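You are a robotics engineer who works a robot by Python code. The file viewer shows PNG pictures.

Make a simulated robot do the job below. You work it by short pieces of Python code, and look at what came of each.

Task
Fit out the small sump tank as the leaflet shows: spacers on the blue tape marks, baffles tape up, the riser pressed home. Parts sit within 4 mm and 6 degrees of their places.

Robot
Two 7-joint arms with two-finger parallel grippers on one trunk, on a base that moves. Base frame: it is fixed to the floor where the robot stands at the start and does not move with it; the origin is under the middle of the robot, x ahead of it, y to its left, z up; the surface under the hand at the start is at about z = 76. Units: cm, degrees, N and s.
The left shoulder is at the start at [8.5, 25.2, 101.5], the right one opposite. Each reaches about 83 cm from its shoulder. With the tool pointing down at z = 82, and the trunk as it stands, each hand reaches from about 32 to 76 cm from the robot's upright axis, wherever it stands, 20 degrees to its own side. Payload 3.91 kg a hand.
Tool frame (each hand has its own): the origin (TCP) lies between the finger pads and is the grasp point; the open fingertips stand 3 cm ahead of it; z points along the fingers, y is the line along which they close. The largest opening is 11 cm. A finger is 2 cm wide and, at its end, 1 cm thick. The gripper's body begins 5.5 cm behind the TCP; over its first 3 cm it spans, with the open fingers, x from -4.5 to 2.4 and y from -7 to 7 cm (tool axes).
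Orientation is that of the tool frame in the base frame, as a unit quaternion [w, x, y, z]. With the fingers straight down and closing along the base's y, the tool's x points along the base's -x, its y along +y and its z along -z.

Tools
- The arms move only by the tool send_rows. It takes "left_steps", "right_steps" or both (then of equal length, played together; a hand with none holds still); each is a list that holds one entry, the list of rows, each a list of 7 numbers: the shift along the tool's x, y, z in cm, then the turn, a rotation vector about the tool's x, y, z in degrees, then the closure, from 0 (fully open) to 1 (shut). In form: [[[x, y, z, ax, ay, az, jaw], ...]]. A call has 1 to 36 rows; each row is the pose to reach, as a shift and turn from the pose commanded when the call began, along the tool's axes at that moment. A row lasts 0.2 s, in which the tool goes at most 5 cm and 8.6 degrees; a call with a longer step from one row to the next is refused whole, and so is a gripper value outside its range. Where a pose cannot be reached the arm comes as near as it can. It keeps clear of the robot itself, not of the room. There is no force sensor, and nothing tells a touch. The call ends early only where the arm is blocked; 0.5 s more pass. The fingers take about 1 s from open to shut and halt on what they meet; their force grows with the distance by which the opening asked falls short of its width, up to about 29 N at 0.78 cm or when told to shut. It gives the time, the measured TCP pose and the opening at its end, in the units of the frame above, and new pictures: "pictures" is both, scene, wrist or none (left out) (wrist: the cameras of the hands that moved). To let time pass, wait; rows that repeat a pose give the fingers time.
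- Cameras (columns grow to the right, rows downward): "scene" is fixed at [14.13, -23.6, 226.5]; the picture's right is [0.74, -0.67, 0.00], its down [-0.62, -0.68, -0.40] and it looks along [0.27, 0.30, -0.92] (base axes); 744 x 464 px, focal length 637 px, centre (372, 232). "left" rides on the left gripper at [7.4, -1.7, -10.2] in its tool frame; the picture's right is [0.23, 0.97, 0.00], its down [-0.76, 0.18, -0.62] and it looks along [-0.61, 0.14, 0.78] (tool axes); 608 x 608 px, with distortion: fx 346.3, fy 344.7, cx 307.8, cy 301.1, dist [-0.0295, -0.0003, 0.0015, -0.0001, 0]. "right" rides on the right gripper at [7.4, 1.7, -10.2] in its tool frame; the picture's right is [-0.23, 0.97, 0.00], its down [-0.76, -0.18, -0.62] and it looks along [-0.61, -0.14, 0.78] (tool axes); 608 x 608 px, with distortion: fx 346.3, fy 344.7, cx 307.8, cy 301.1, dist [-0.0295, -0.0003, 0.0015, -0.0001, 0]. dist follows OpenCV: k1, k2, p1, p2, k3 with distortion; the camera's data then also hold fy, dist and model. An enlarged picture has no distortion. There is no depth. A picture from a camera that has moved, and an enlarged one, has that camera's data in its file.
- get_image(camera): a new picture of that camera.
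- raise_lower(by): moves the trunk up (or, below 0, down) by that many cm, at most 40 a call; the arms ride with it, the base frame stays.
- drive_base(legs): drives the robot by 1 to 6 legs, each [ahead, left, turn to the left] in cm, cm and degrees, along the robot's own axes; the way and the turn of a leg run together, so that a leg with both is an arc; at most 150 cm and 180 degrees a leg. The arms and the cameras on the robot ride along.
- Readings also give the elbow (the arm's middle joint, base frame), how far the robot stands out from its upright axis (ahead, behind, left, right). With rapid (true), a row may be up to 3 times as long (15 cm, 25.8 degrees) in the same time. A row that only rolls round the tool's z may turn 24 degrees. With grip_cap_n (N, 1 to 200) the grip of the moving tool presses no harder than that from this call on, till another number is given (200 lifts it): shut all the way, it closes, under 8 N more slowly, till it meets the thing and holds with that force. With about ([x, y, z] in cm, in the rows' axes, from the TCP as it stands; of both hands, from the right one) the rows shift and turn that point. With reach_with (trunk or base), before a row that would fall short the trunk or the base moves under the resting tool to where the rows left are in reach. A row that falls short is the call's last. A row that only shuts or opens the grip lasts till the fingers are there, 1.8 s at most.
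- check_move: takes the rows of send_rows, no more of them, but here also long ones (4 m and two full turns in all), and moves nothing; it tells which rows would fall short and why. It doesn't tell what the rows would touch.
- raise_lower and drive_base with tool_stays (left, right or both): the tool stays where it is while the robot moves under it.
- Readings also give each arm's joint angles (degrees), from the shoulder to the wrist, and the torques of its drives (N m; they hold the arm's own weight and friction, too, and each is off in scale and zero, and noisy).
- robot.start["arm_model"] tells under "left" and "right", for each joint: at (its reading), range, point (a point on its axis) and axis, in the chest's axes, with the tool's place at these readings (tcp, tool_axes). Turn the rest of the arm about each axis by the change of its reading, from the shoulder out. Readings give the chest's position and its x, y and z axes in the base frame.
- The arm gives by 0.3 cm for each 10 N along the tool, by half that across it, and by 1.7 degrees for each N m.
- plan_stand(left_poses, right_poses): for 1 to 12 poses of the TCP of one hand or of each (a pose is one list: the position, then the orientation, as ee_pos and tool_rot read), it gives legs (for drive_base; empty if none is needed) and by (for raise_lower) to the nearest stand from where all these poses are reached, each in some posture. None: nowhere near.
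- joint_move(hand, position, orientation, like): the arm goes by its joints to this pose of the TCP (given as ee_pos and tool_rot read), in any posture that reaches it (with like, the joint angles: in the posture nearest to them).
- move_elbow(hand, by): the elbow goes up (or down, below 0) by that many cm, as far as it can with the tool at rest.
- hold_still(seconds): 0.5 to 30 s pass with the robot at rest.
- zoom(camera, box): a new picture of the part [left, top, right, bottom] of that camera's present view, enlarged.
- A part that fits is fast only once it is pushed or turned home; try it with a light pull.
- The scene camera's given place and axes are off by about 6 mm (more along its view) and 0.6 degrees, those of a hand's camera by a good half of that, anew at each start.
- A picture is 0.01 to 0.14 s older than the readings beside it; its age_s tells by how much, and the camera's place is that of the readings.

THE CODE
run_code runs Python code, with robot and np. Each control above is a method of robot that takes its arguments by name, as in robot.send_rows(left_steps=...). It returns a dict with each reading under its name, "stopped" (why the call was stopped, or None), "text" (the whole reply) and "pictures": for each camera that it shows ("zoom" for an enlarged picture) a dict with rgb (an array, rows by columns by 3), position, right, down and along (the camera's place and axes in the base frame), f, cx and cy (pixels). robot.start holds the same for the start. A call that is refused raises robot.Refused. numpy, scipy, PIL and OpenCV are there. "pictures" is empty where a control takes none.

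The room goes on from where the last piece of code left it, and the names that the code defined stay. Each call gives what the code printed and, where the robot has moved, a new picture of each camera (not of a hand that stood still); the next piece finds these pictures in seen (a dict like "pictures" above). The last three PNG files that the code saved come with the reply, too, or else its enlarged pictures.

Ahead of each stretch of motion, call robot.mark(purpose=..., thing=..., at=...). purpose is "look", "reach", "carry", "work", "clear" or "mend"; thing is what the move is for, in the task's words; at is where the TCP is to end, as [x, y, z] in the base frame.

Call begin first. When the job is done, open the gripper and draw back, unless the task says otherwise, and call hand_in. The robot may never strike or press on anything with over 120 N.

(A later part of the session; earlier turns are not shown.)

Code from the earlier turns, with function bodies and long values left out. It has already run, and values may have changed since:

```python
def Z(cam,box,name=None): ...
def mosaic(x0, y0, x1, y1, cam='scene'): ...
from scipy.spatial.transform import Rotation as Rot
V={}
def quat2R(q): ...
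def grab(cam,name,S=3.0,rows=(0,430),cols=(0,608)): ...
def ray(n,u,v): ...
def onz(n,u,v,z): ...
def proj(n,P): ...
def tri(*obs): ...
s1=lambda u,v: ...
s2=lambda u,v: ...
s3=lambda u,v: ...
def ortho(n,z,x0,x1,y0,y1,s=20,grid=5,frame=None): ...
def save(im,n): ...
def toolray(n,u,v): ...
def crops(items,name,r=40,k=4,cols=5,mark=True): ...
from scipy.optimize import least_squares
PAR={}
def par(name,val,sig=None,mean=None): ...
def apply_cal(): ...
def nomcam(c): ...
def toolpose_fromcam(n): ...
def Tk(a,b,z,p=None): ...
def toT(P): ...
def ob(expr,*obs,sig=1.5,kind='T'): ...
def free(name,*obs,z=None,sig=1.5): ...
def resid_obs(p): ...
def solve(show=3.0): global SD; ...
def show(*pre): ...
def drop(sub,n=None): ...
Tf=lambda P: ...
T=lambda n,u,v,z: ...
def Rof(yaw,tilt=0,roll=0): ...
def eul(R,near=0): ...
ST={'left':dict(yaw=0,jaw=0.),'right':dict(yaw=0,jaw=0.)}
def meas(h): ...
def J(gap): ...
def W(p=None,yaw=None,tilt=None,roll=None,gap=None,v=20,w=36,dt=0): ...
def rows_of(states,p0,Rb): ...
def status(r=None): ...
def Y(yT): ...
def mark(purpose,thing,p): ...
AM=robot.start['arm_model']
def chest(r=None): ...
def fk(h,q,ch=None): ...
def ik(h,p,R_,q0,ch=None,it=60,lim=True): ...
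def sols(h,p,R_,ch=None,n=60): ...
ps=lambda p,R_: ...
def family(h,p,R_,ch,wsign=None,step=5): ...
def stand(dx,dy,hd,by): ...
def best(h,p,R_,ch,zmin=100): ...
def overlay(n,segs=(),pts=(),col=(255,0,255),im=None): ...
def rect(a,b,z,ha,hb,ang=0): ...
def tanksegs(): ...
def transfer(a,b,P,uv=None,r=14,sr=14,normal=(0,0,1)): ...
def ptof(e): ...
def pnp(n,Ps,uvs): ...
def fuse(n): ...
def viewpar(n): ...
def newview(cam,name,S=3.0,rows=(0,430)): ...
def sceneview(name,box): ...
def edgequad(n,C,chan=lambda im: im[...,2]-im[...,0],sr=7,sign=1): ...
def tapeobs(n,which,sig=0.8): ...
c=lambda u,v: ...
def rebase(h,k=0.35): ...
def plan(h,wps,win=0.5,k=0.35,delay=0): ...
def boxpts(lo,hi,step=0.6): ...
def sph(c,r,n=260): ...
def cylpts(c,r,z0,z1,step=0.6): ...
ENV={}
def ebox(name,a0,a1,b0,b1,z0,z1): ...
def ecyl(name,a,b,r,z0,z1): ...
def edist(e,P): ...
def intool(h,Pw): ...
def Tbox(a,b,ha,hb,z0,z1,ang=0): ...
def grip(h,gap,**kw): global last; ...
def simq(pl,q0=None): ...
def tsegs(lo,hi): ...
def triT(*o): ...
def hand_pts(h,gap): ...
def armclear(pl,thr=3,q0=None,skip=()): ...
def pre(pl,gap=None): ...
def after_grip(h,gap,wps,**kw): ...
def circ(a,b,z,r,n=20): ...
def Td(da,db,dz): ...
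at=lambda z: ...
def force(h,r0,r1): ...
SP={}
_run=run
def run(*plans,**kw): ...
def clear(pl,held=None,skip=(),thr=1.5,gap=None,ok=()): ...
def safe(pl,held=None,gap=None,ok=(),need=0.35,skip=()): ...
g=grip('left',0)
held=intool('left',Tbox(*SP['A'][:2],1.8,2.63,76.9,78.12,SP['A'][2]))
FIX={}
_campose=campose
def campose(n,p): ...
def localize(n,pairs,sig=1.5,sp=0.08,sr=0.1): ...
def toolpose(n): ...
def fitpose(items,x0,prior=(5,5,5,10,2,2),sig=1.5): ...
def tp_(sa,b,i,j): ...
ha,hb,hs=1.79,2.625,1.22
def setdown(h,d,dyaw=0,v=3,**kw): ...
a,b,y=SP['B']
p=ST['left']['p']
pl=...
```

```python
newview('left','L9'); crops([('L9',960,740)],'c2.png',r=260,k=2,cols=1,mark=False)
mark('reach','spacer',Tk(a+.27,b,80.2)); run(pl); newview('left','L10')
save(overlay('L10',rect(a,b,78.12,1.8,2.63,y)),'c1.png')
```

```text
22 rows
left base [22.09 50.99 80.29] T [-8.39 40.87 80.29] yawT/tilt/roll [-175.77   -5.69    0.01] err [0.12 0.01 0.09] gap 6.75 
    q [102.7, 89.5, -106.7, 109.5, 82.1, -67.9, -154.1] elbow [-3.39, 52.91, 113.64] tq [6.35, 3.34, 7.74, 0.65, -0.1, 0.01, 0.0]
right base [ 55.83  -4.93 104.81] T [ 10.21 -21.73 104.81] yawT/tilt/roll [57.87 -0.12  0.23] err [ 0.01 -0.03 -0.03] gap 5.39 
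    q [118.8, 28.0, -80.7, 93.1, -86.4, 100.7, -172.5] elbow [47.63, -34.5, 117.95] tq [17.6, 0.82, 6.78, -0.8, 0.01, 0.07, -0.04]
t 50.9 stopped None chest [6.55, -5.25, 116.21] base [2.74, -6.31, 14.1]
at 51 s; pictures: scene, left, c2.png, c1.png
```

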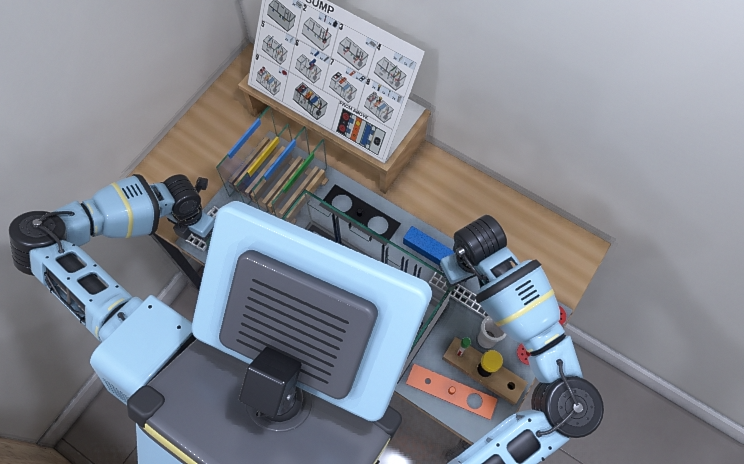

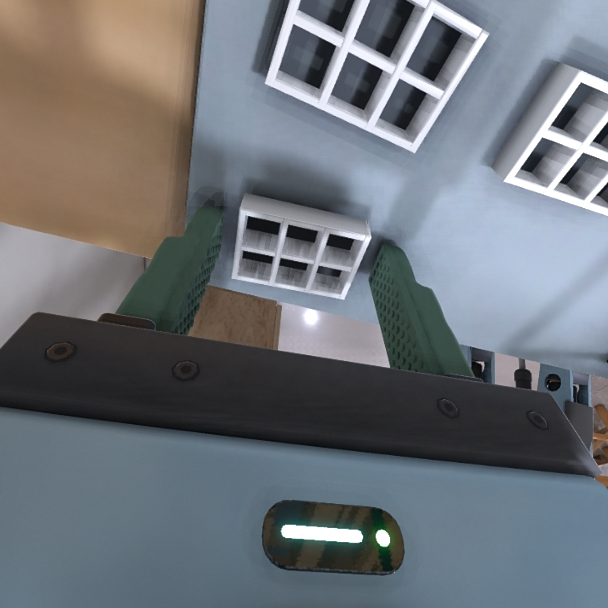

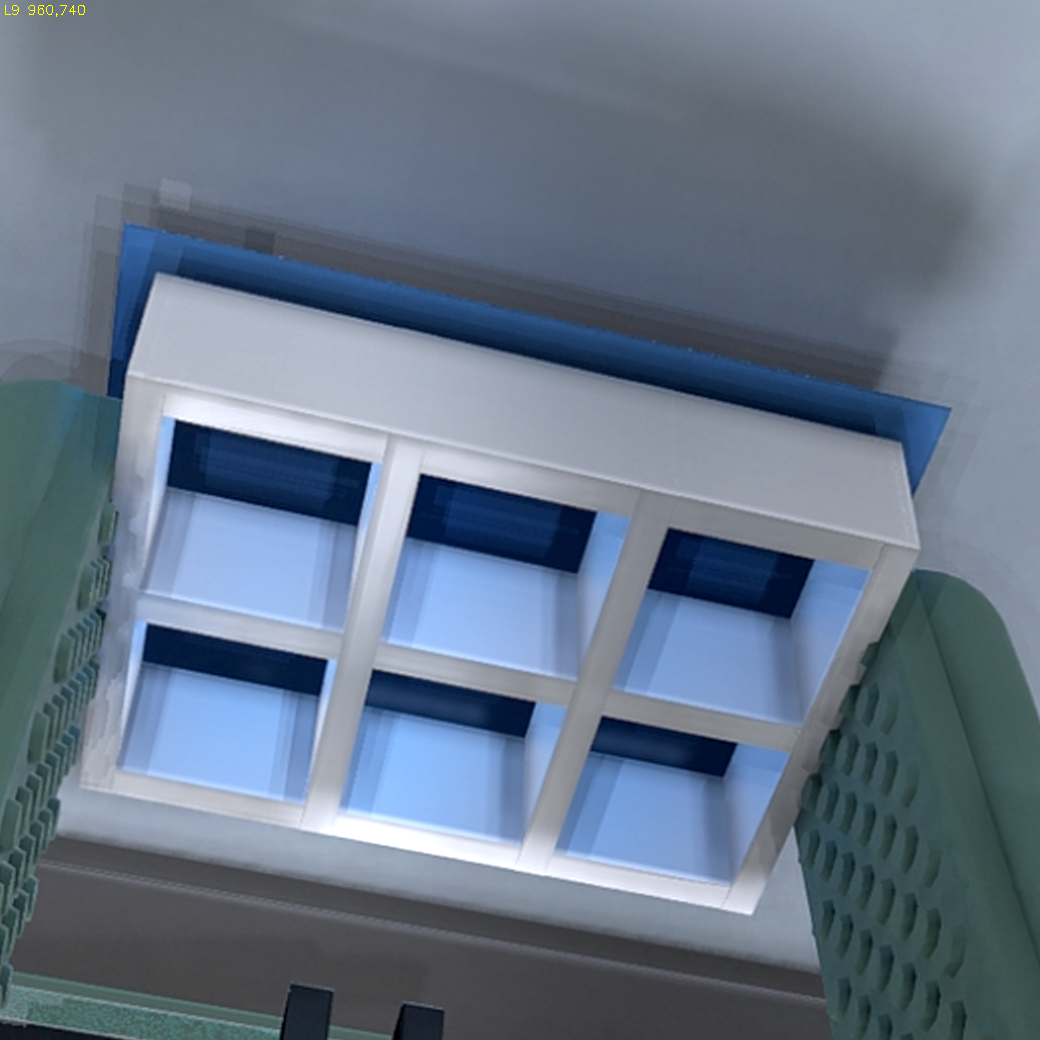

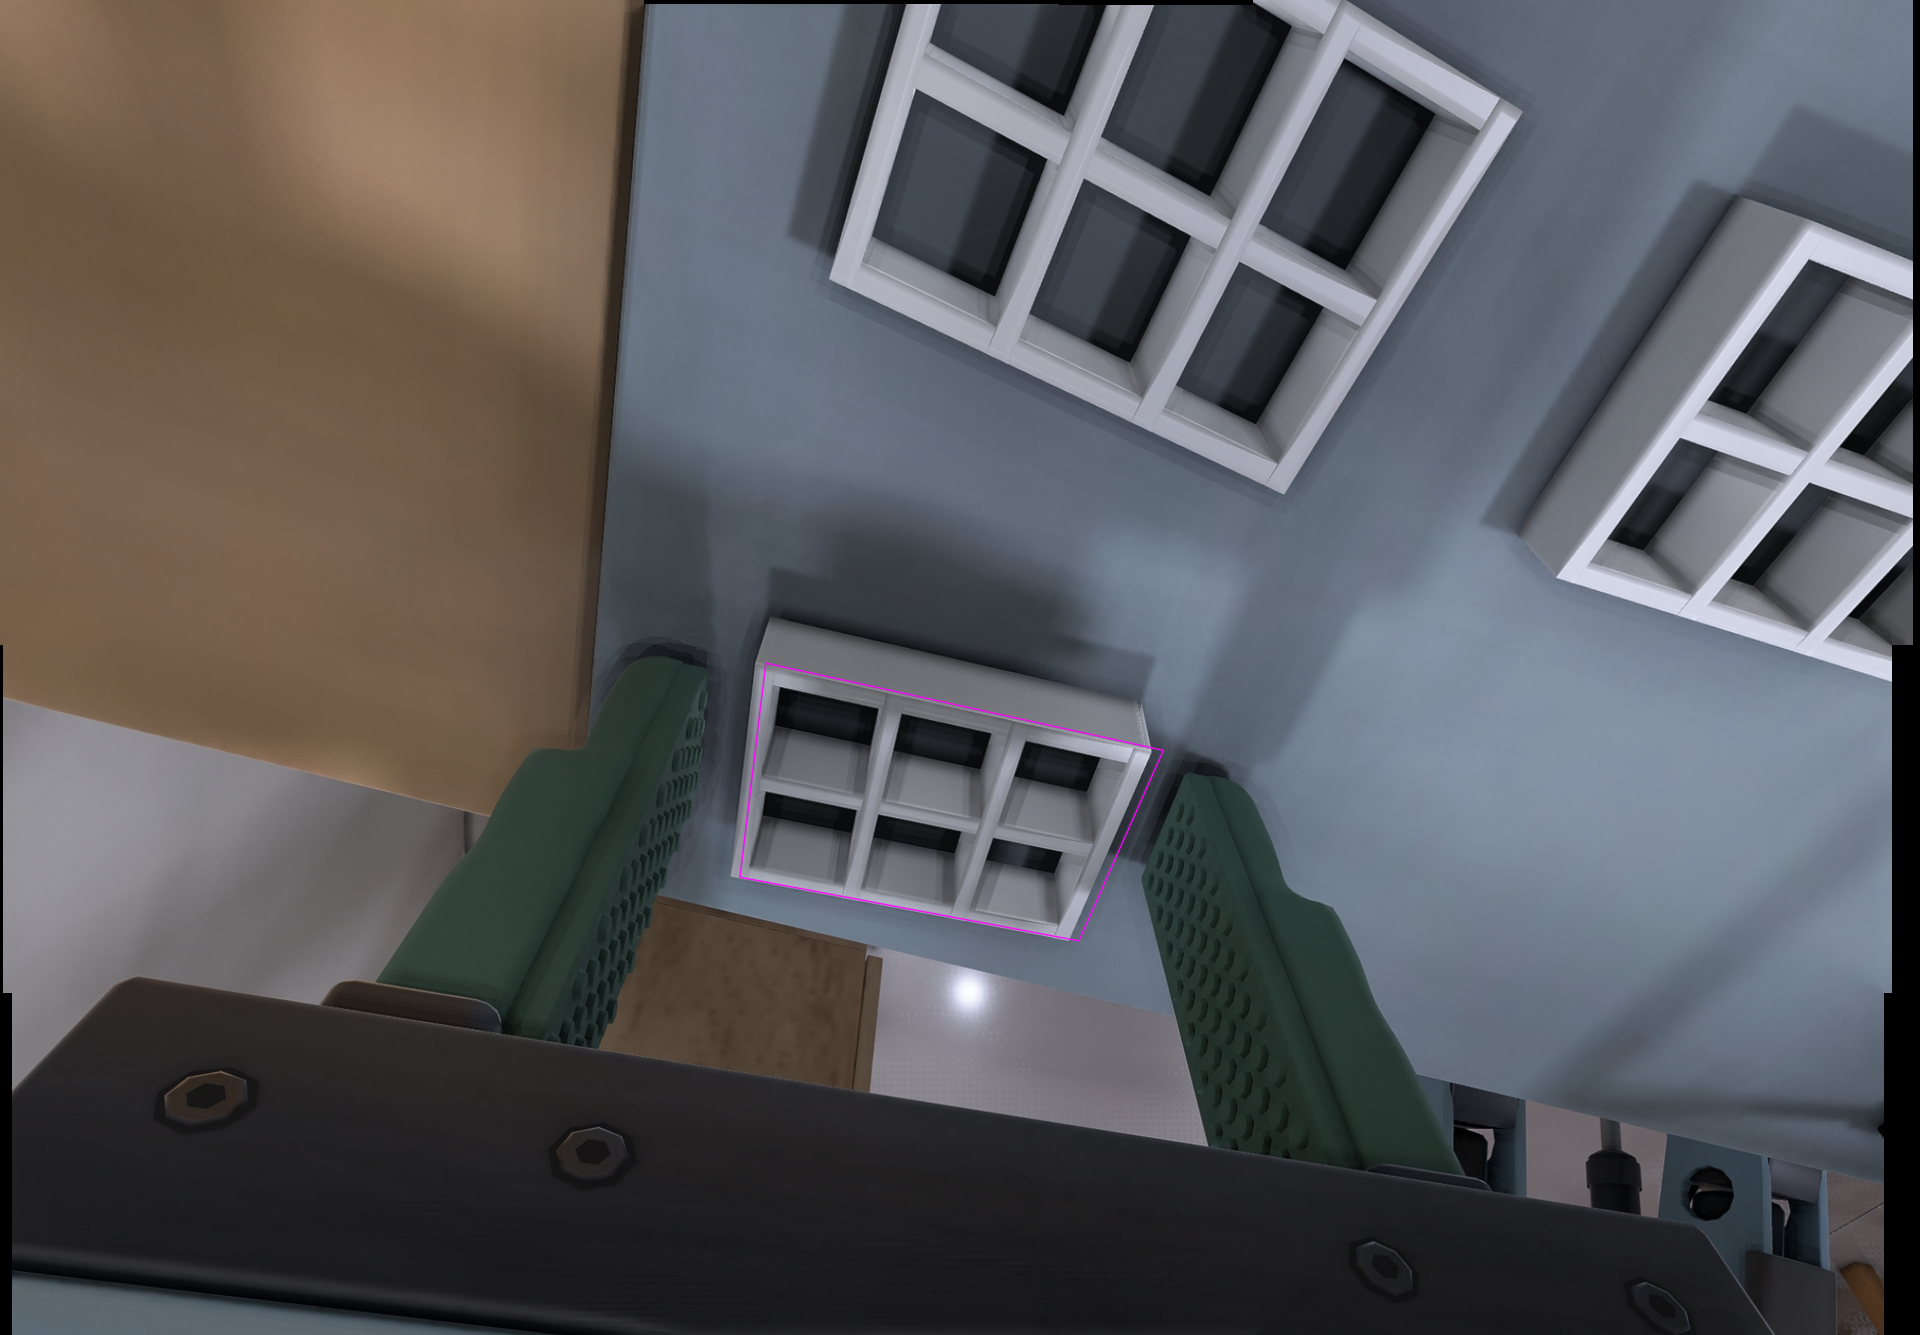

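```python
localize('L10',[('(spB3_a,spB3_b,zsp)',(755,663)),('(spB2_a,spB2_b,zsp)',(731,877)),('(spB1_a,spB1_b,zsp)',(1070,940)),('(spB4_a,spB4_b,zsp)',(1151,750)),('(spC2_a,spC2_b,zsp)',(1558,578)),('(spC3_a,spC3_b,zsp)',(1810,223))])
x=fitpose([('L10',(-ha,-hb,hs),(1284,494)),('L10',(-ha,hb,hs),(829,278)),('L10',(ha,-hb,hs),(1523,111))],[-1.3,40.9,76.9,-5,0,0],prior=(5,5,.1,10,.01,.01)); SP['D']=(x[0],x[1],x[3])
g=grip('left',0)
held=intool('left',Tbox(*SP['B'][:2],1.8,2.63,76.9,78.12,SP['B'][2]))
pl=plan('left',[W(ST['left']['p']+[0,0,4],v=12),W(Tk(-8,38,102),v=22),W(Tk(-4.6,12,102),Y(-180),v=22),W(Tk(-4.45,-6,97)),W(Tk(-4.45,-7.2,88),v=18),W(Tk(-4.45,-7.7,82.5),v=14)],k=0.2)
if 4.9<g<5.5 and safe(pl,held,g,ok=('held-table','fing-table')):
    mark('carry','spacer',Tk(-4.45,-7.7,81.2)); run(pl); newview('left','L11')
    save(overlay('L11',tanksegs()),'c1.png')
```

```text
L10 corr [ 0.06 -0.08 -0.02 -0.02  0.01  0.11] res px [2.  1.  1.5 3.7 3.9 3.2] TCP [-8.36 40.84 80.28] cmd [-8.51 40.89 80.2 ]
pose [-1.31 40.91 76.88 -4.99 -0.    0.  ] ± [0.01 0.01 0.03 0.14 0.01 0.01] res [0.2 0.2 0.1]
left gap 5.16 stopped None
left 24 rows; clearance: held-table 0.11@0.0, fing-table 0.33@0.0, body-railN2 1.18@24.0, body-ledge3N 1.25@24.0, held-floor 1.34@24.0, body-collar 1.42@22.5, body-railN3 1.44@24.0
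  arm: clear | margin [49. 40. 41. 15. 60. 12. 17.] elbow z min 108 end [ 104.   17. -102.  107.   81.  -79.  -88.   -4.   22.  108.]
24 rows
left base [38.12  4.9  82.55] T [-4.46 -7.77 82.55] yawT/tilt/roll [-179.83   -6.13   -0.02] err [ 0.01 -0.07  0.05] gap 5.16 
    q [105.6, 16.6, -104.2, 107.1, 82.2, -76.5, -87.7] elbow [31.46, 34.09, 108.72] tq [15.25, -0.63, 8.95, 1.84, 0.0, 0.03, 0.04]
right base [ 55.83  -4.93 104.81] T [ 10.21 -21.73 104.81] yawT/tilt/roll [57.87 -0.12  0.23] err [ 0.01 -0.03 -0.03] gap 5.39 
    q [118.6, 28.0, -80.4, 93.1, -86.5, 100.9, -172.4] elbow [47.63, -34.5, 117.95] tq [17.34, 1.37, 6.83, -0.57, 0.01, 0.04, -0.04]
t 57.0 stopped None chest [6.54, -5.26, 116.23] base [2.74, -6.31, 14.1]
at 57 s; pictures: scene, left, c1.png
```

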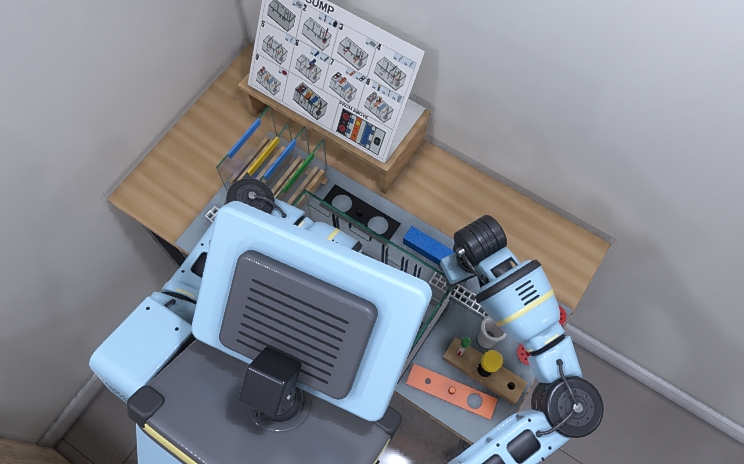

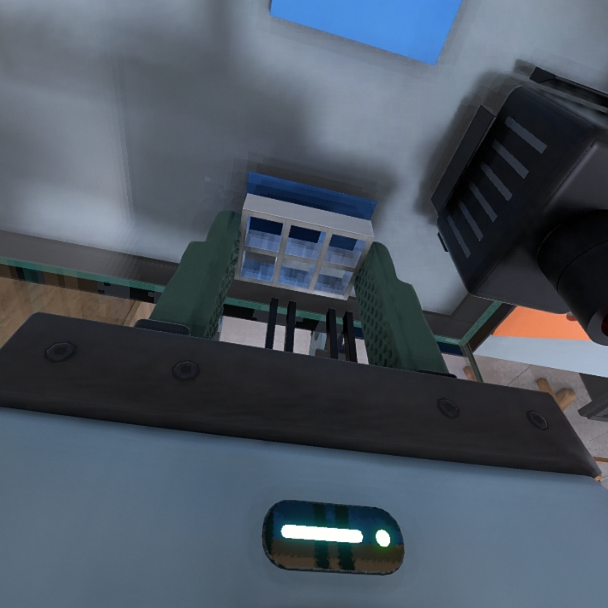

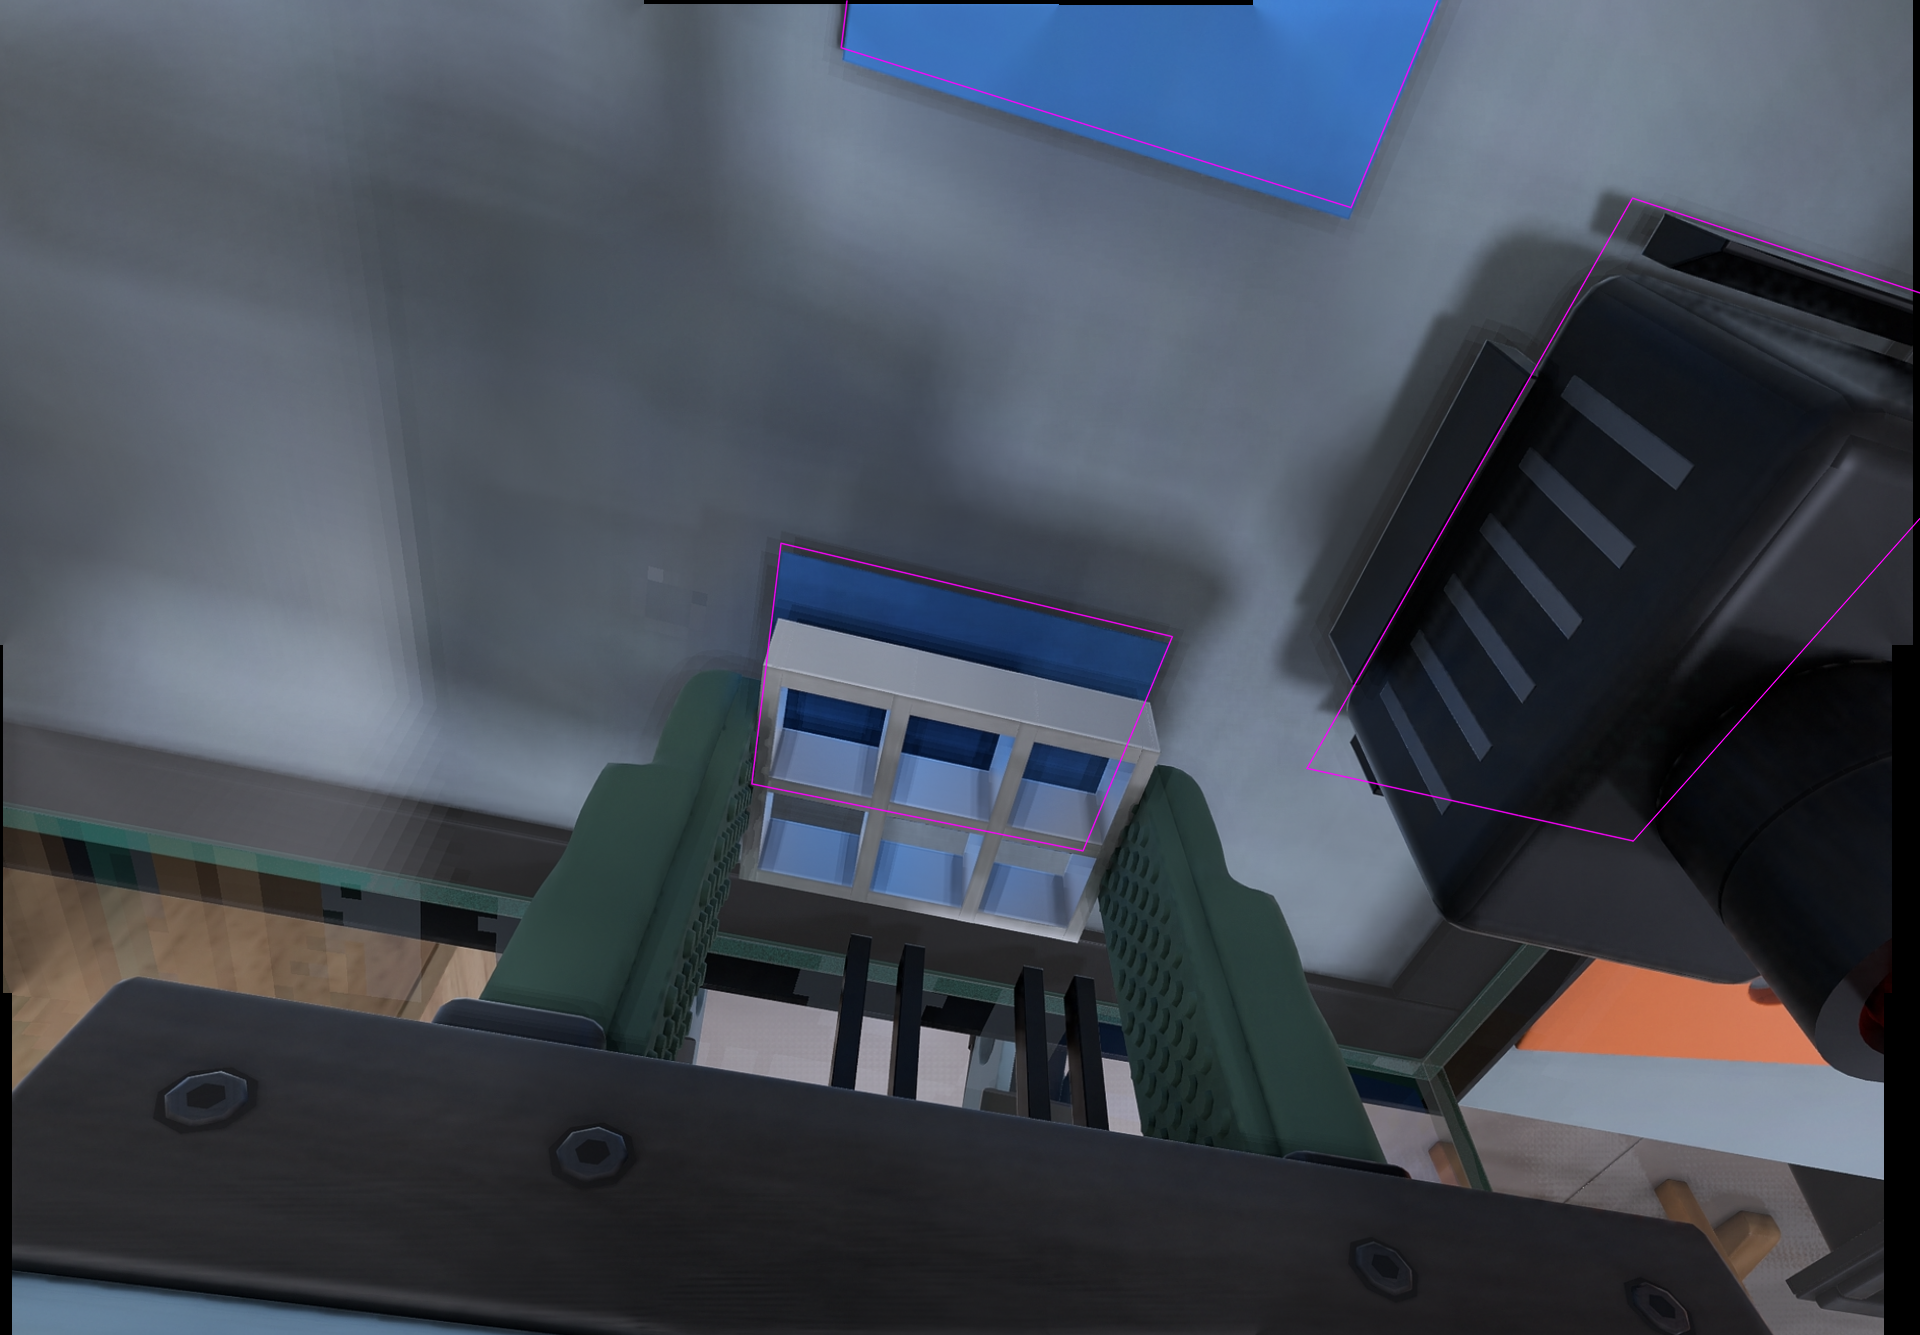

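```python
localize('L11',[(tp_(-1,'tbr',1,1),(780,551)),(tp_(-1,'tbr',1,-1),(1170,642)),(tp_(1,'tbr',-1,1),(841,59)),(tp_(1,'tbr',-1,-1),(1350,219))])
x=fitpose([('L11',(ha,hb,hs),(763,664)),('L11',(ha,-hb,hs),(1160,751)),('L11',(-ha,-hb,hs),(1078,942)),('L11',(-ha,hb,hs),(738,877)),('L11',(ha,hb,0),(778,618)),('L11',(ha,-hb,0),(1150,704))],[-4.8,-7.8,79.2,0,0,0])
print('rails near',[T('L11',*q,78.2) for q in [(850,935),(872,937),(903,944),(926,947),(1023,967),(1043,969),(1072,976),(1093,979)]])
d=np.array([-PAR['ta']-x[0],PAR['tbr']-x[1],77.91-x[2]-0.05]); print(d)
if np.abs(d[:2]).max()<0.4 and -1.6<d[2]<-0.9:
    setdown('left',d,-x[3],quiet=True); newview('left','L12'); crops([('L12',960,740)],'c2.png',r=260,k=2,cols=1,mark=False)
    ebox('spNR',-6.6,-3,-10.45,-5.2,77.9,79.15); ENV.pop('spC')
    a,b,y=SP['C']; p=ST['left']['p']
    pl=after_grip('left',6.7,[W(p+[0,0,4],v=14),W(Tk(-3.6,-6,94),v=22),W(Tk(-1.8,6,102),Y(-125),w=42),W(Tk(a-.3,b-2,102),Y(y-15),-6,w=42),W(Tk(a-.3,b,95),Y(y),w=42),W(Tk(a-.3,b,84),v=20),W(Tk(a-.3,b,80.2),v=8)],k=0)
    if safe(pl,ok=('fing-table','fing-floor','fing-spNR')):
        mark('reach','spacer',Tk(a-.3,b,80.2)); run(pl); newview('left','L13')
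        save(overlay('L13',rect(a,b,78.12,1.8,2.63,y)),'c1.png')
```

```text
L11 corr [ 0.08  0.04 -0.04  0.01 -0.02  0.04] res px [0.8 1.5 0.2 1.4] TCP [-4.39 -7.71 82.58] cmd [-4.45 -7.7  82.5 ]
pose [-4.81 -7.73 79.2   0.31 -0.56  0.64] ± [0.03 0.01 0.04 0.32 0.55 0.52] res [0.4 0.5 0.7 0.4 0.6 0.7]
rails near [array([-9.52, -7.05, 78.2 ]), array([-9.47, -7.45, 78.2 ]), array([-9.5 , -8.05, 78.2 ]), array([-9.47, -8.48, 78.2 ]), array([ -9.53, -10.38,  78.2 ]), array([ -9.48, -10.77,  78.2 ]), array([ -9.53, -11.36,  78.2 ]), array([ -9.5 , -11.78,  78.2 ])]
[ 0.03 -0.08 -1.34]
left 34 rows; clearance: fing-floor 0.21@0.0, fing-table 0.31@34.0, fing-spNR 0.67@0.0, fing-pump 0.77@1.5, body-railN2 1.2@0.0, fing-spD 1.21@34.0, body-ledge3N 1.26@2.0, body-spigot 1.34@0.0, body-collar 1.35@3.0, body-railN3 1.42@2.0, wrist-collar 1.49@0.0
  arm: clear | margin [41. 39. 35. 17. 61. 24. 83.] elbow z min 108 end [ 108.   79. -112.  115.   71.  -60.   44.  -26.   48.  113.]
  NOT RUN: left hand would fall short: row 28, 29, 30, 31, 32, 33, 34 (row 28: joint 7 at its end (1 is at the shoulder); short by 1.7 cm and 148.0 degrees; another posture of the arm reaches the last pose; with reach_with the robot looks for a place from which the rows are in reach)
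at 58 s; pictures: scene, left, c2.png
```

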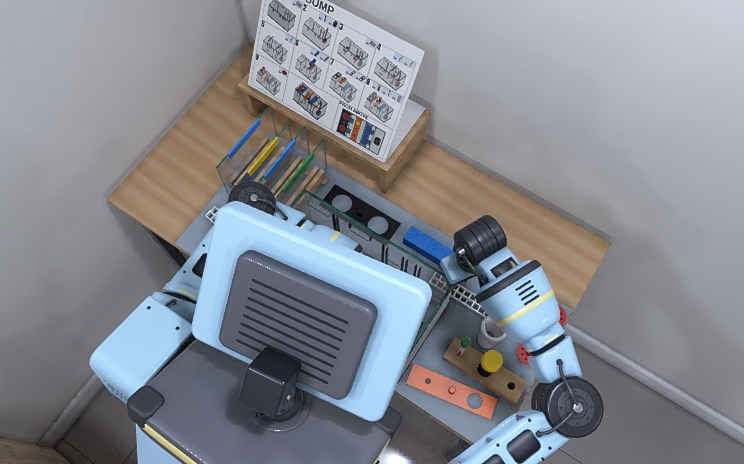

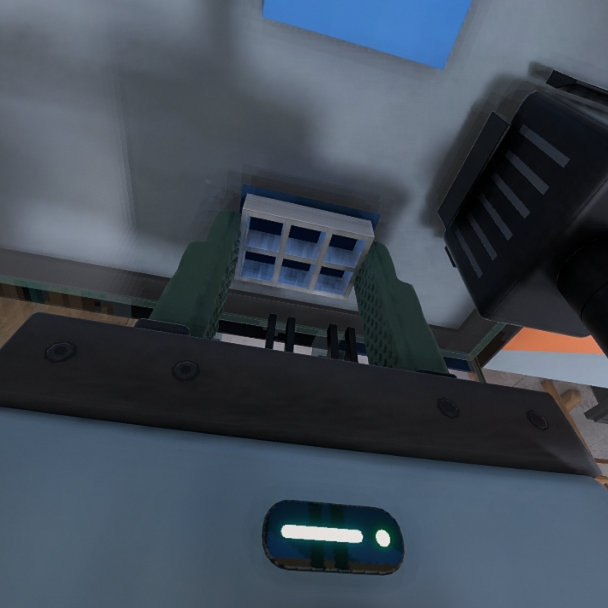

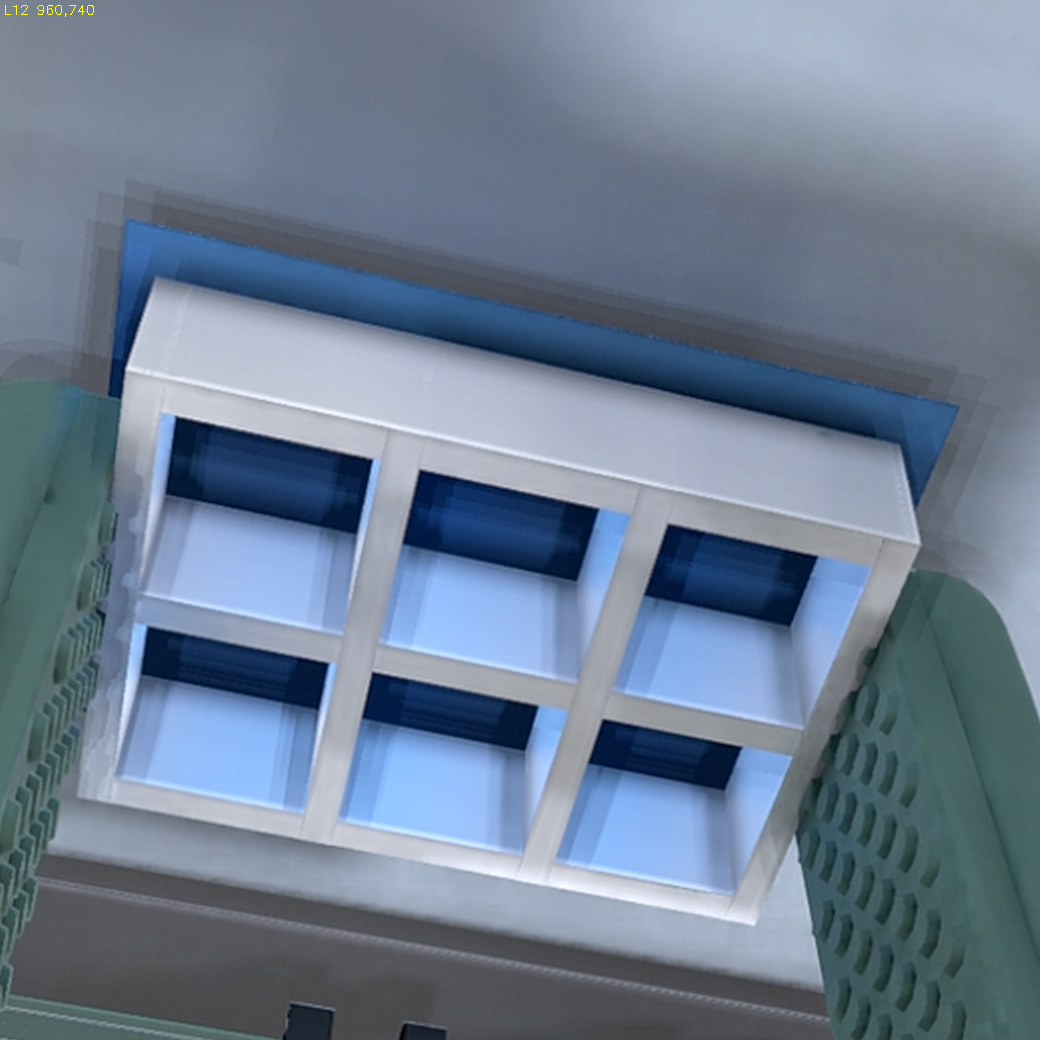

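```python
def rows_of(states,p0,Rb):
    out=[];prev=np.zeros(3)
    for s in states:
        rv=Rot.from_matrix(Rb.T@Rof(*s[3:6])).as_rotvec(degrees=True); n=np.linalg.norm(rv)
        if n>90:
            alt=rv*(1-360/n)
            if np.linalg.norm(alt-prev)<np.linalg.norm(rv-prev): rv=alt
        prev=rv; out.append([*map(float,Rb.T@(s[:3]-p0)),*map(float,rv),float(np.clip(s[6],0,1))])
    return out
r_=np.array(rows_of(pl['states'],pl['p0'],pl['Rb'])); print(np.linalg.norm(np.diff(r_[:,3:6],axis=0),axis=1).max(),np.linalg.norm(np.diff(r_[:,:3],axis=0),axis=1).max())
if safe(pl,ok=('fing-table','fing-floor','fing-spNR')):
    mark('reach','spacer',Tk(a-.3,b,80.2)); run(pl); newview('left','L13')
    save(overlay('L13',rect(a,b,78.12,1.8,2.63,y)),'c1.png')
```

```text
8.361304731404346 3.9618505688937375
left 34 rows; clearance: fing-floor 0.21@0.0, fing-table 0.31@34.0, fing-spNR 0.67@0.0, fing-pump 0.77@1.5, body-railN2 1.2@0.0, fing-spD 1.21@34.0, body-ledge3N 1.26@2.0, body-spigot 1.34@0.0, body-collar 1.35@3.0, body-railN3 1.42@2.0, wrist-collar 1.49@0.0
  arm: clear | margin [41. 39. 35. 17. 61. 24. 83.] elbow z min 108 end [ 108.   79. -112.  115.   71.  -60.   44.  -26.   48.  113.]
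34 rows
left base [30.91 44.42 80.16] T [-1.5  32.3  80.16] yawT/tilt/roll [ 2.14 -6.03 -0.04] err [ 0.14 -0.09 -0.04] gap 6.76 
    q [103.2, 78.3, -107.6, 114.1, 70.4, -60.5, 44.0] elbow [2.75, 53.0, 112.71] tq [8.77, 2.82, 8.08, 1.37, -0.17, 0.1, 0.0]
right base [ 55.83  -4.93 104.81] T [ 10.21 -21.73 104.81] yawT/tilt/roll [57.87 -0.12  0.23] err [ 0.01 -0.03 -0.03] gap 5.39 
    q [118.1, 28.0, -80.7, 93.0, -86.7, 100.5, -172.6] elbow [47.3, -34.1, 117.89] tq [18.29, 0.76, 6.46, -0.54, -0.03, 0.09, -0.04]
t 65.4 stopped None chest [6.43, -5.14, 116.42] base [2.74, -6.31, 14.1]
at 65 s; pictures: scene, left, c1.png
```

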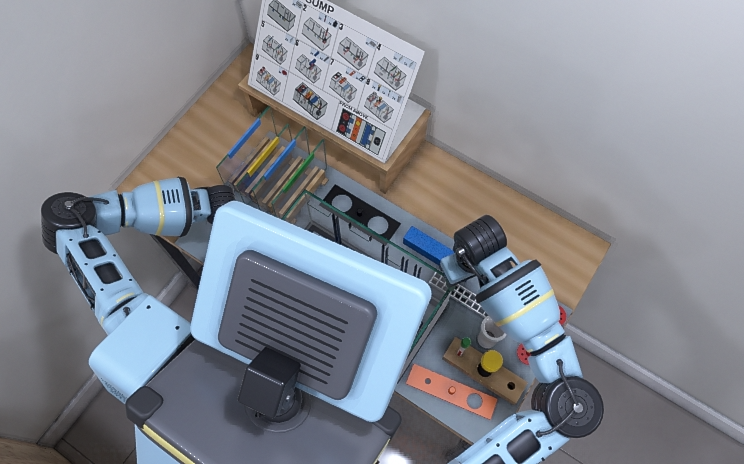

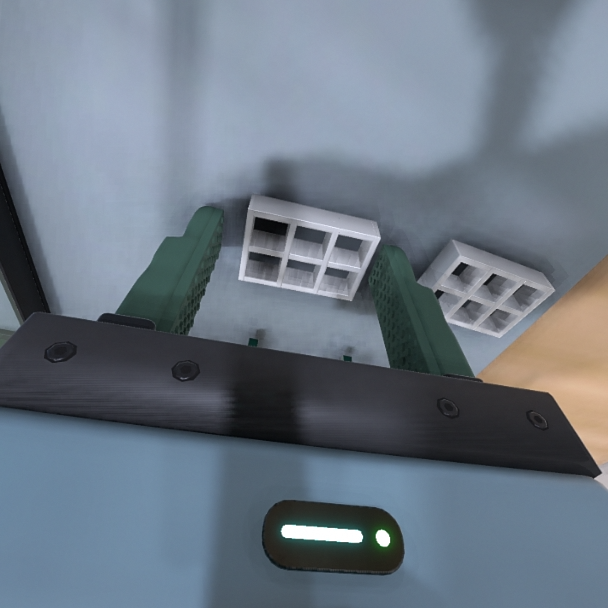

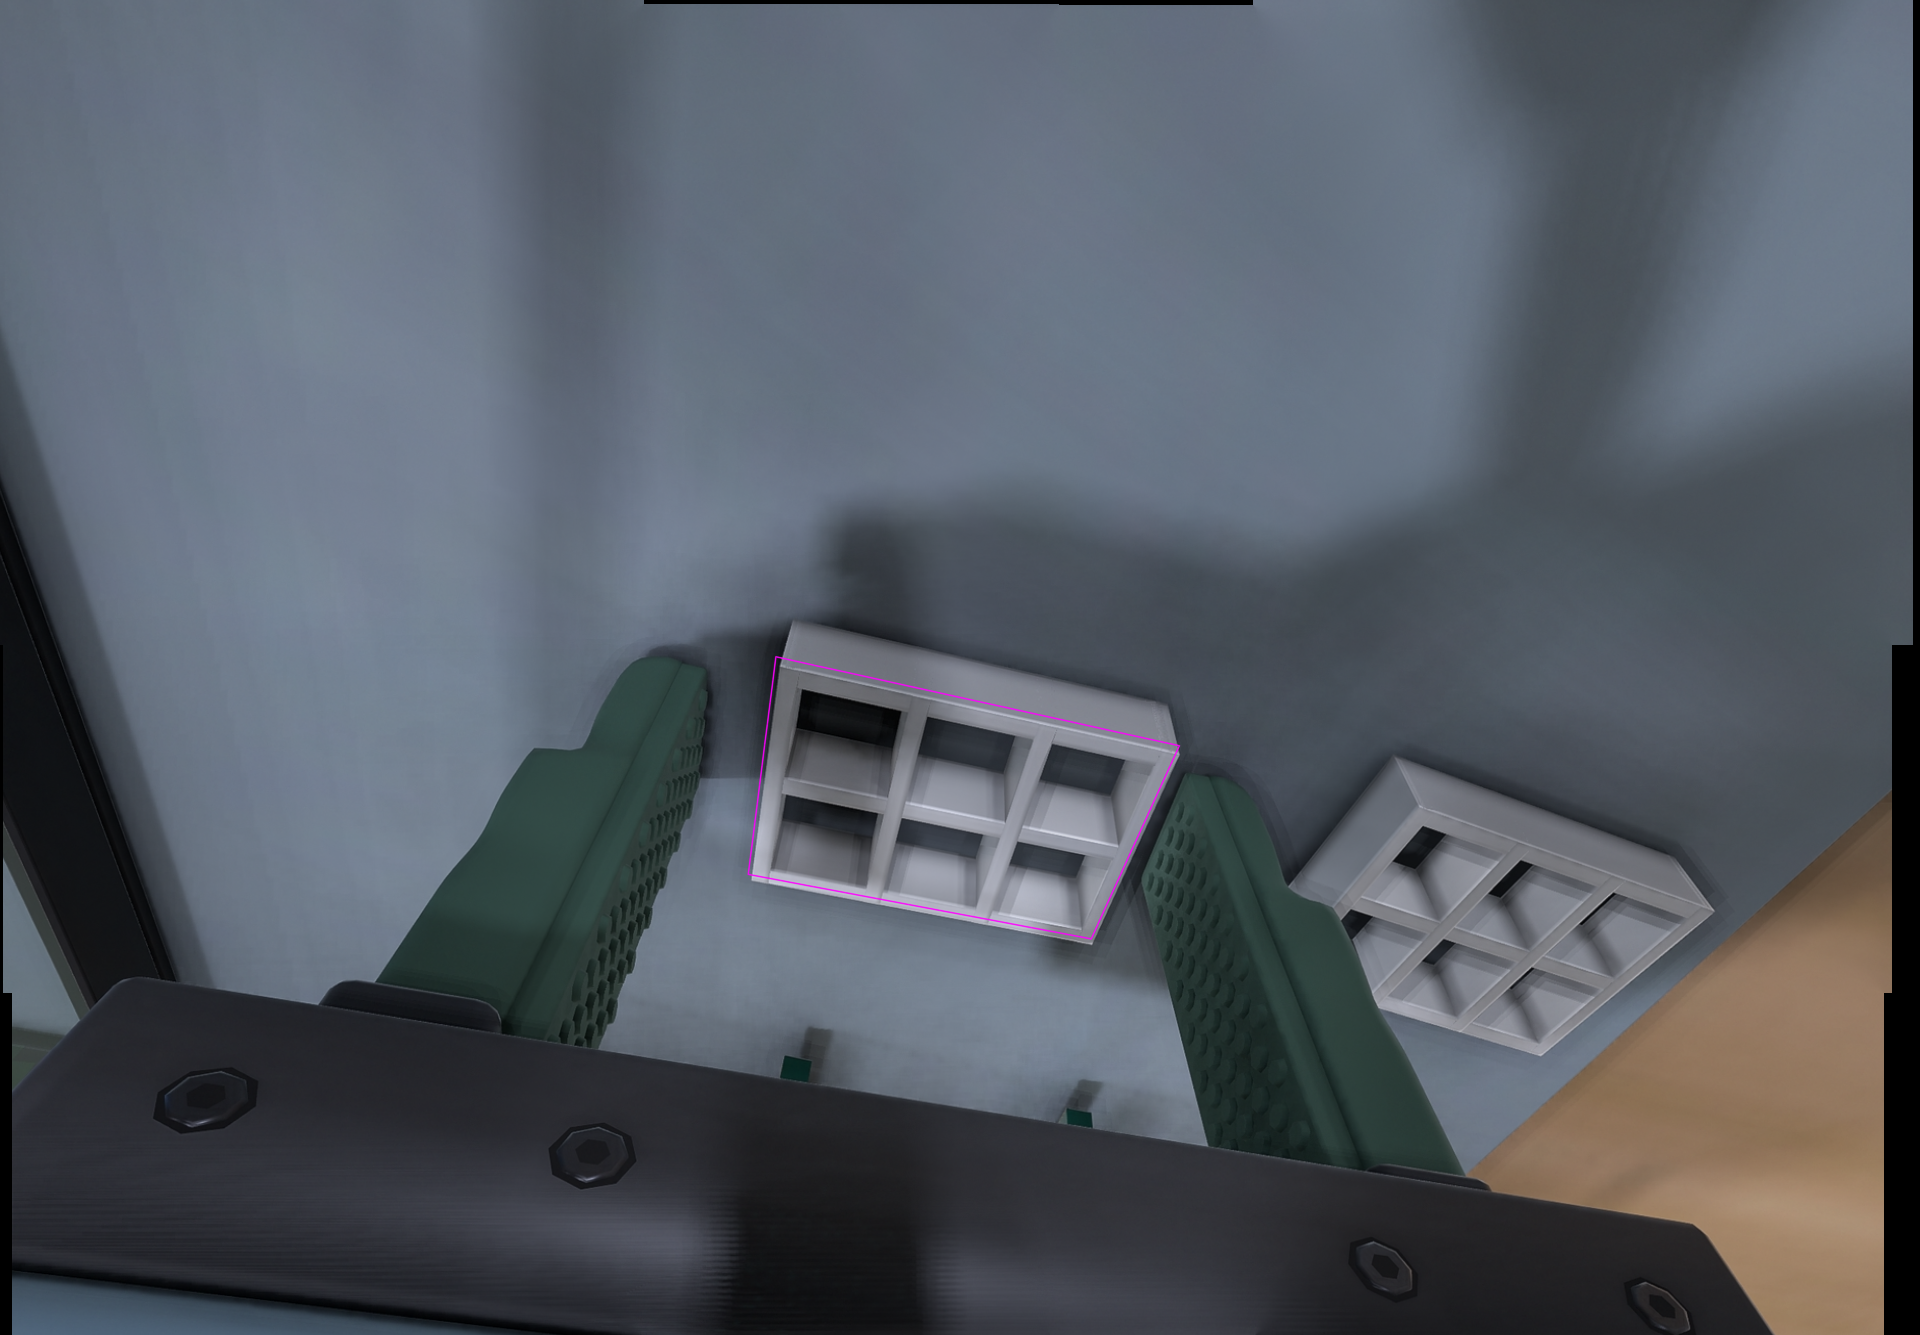

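```python
g=grip('left',0)
held=intool('left',Tbox(*SP['C'][:2],1.8,2.63,76.9,78.12,SP['C'][2]))
pl=plan('left',[W(ST['left']['p']+[0,0,4],v=12),W(Tk(-1.6,30.5,102),v=22),W(Tk(2.5,12,102),Y(0),v=22),W(Tk(4.3,-5.5,97)),W(Tk(4.45,-7.2,88),v=18),W(Tk(4.45,-7.78,82.5),v=14)],k=0.4)
if 4.9<g<5.5 and safe(pl,held,g,ok=('held-table','fing-table')):
    mark('carry','spacer',Tk(4.45,-7.8,81.2)); run(pl); newview('left','L14')
    save(overlay('L14',tanksegs()),'c1.png')
```

```text
left gap 5.15 stopped None
left 22 rows; clearance: held-table 0.09@0.0, fing-table 0.3@0.0, body-railF2 1.18@20.0, body-ledge3F 1.26@22.0, held-floor 1.34@22.0, body-collar 1.35@20.5, body-railF3 1.4@22.0
  arm: clear | margin [45. 38. 40. 19. 72. 23. 86.] elbow z min 110 end [ 106.   15. -103.   97.   73.  -75.   86.   -3.   21.  110.]
22 rows
left base [46.86  7.06 82.49] T [ 4.54 -7.87 82.49] yawT/tilt/roll [ 0.07 -6.1   0.21] err [ 0.11 -0.07 -0.01] gap 5.15 
    q [108.6, 14.7, -106.7, 97.1, 74.8, -72.1, 86.9] elbow [32.06, 33.27, 111.12] tq [16.41, 0.19, 9.41, 0.53, -0.11, 0.06, -0.02]
right base [ 55.69  -5.04 104.66] T [ 10.05 -21.8  104.66] yawT/tilt/roll [57.87 -0.12  0.23] err [-0.13 -0.14 -0.18] gap 5.39 
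    q [118.7, 28.1, -81.1, 93.1, -86.3, 100.3, -172.5] elbow [47.46, -34.0, 117.77] tq [18.1, 1.17, 6.74, -0.15, 0.02, 0.08, -0.14]
t 71.4 stopped None chest [6.48, -5.32, 116.22] base [2.74, -6.31, 14.1]
at 71 s; pictures: scene, left, c1.png
```

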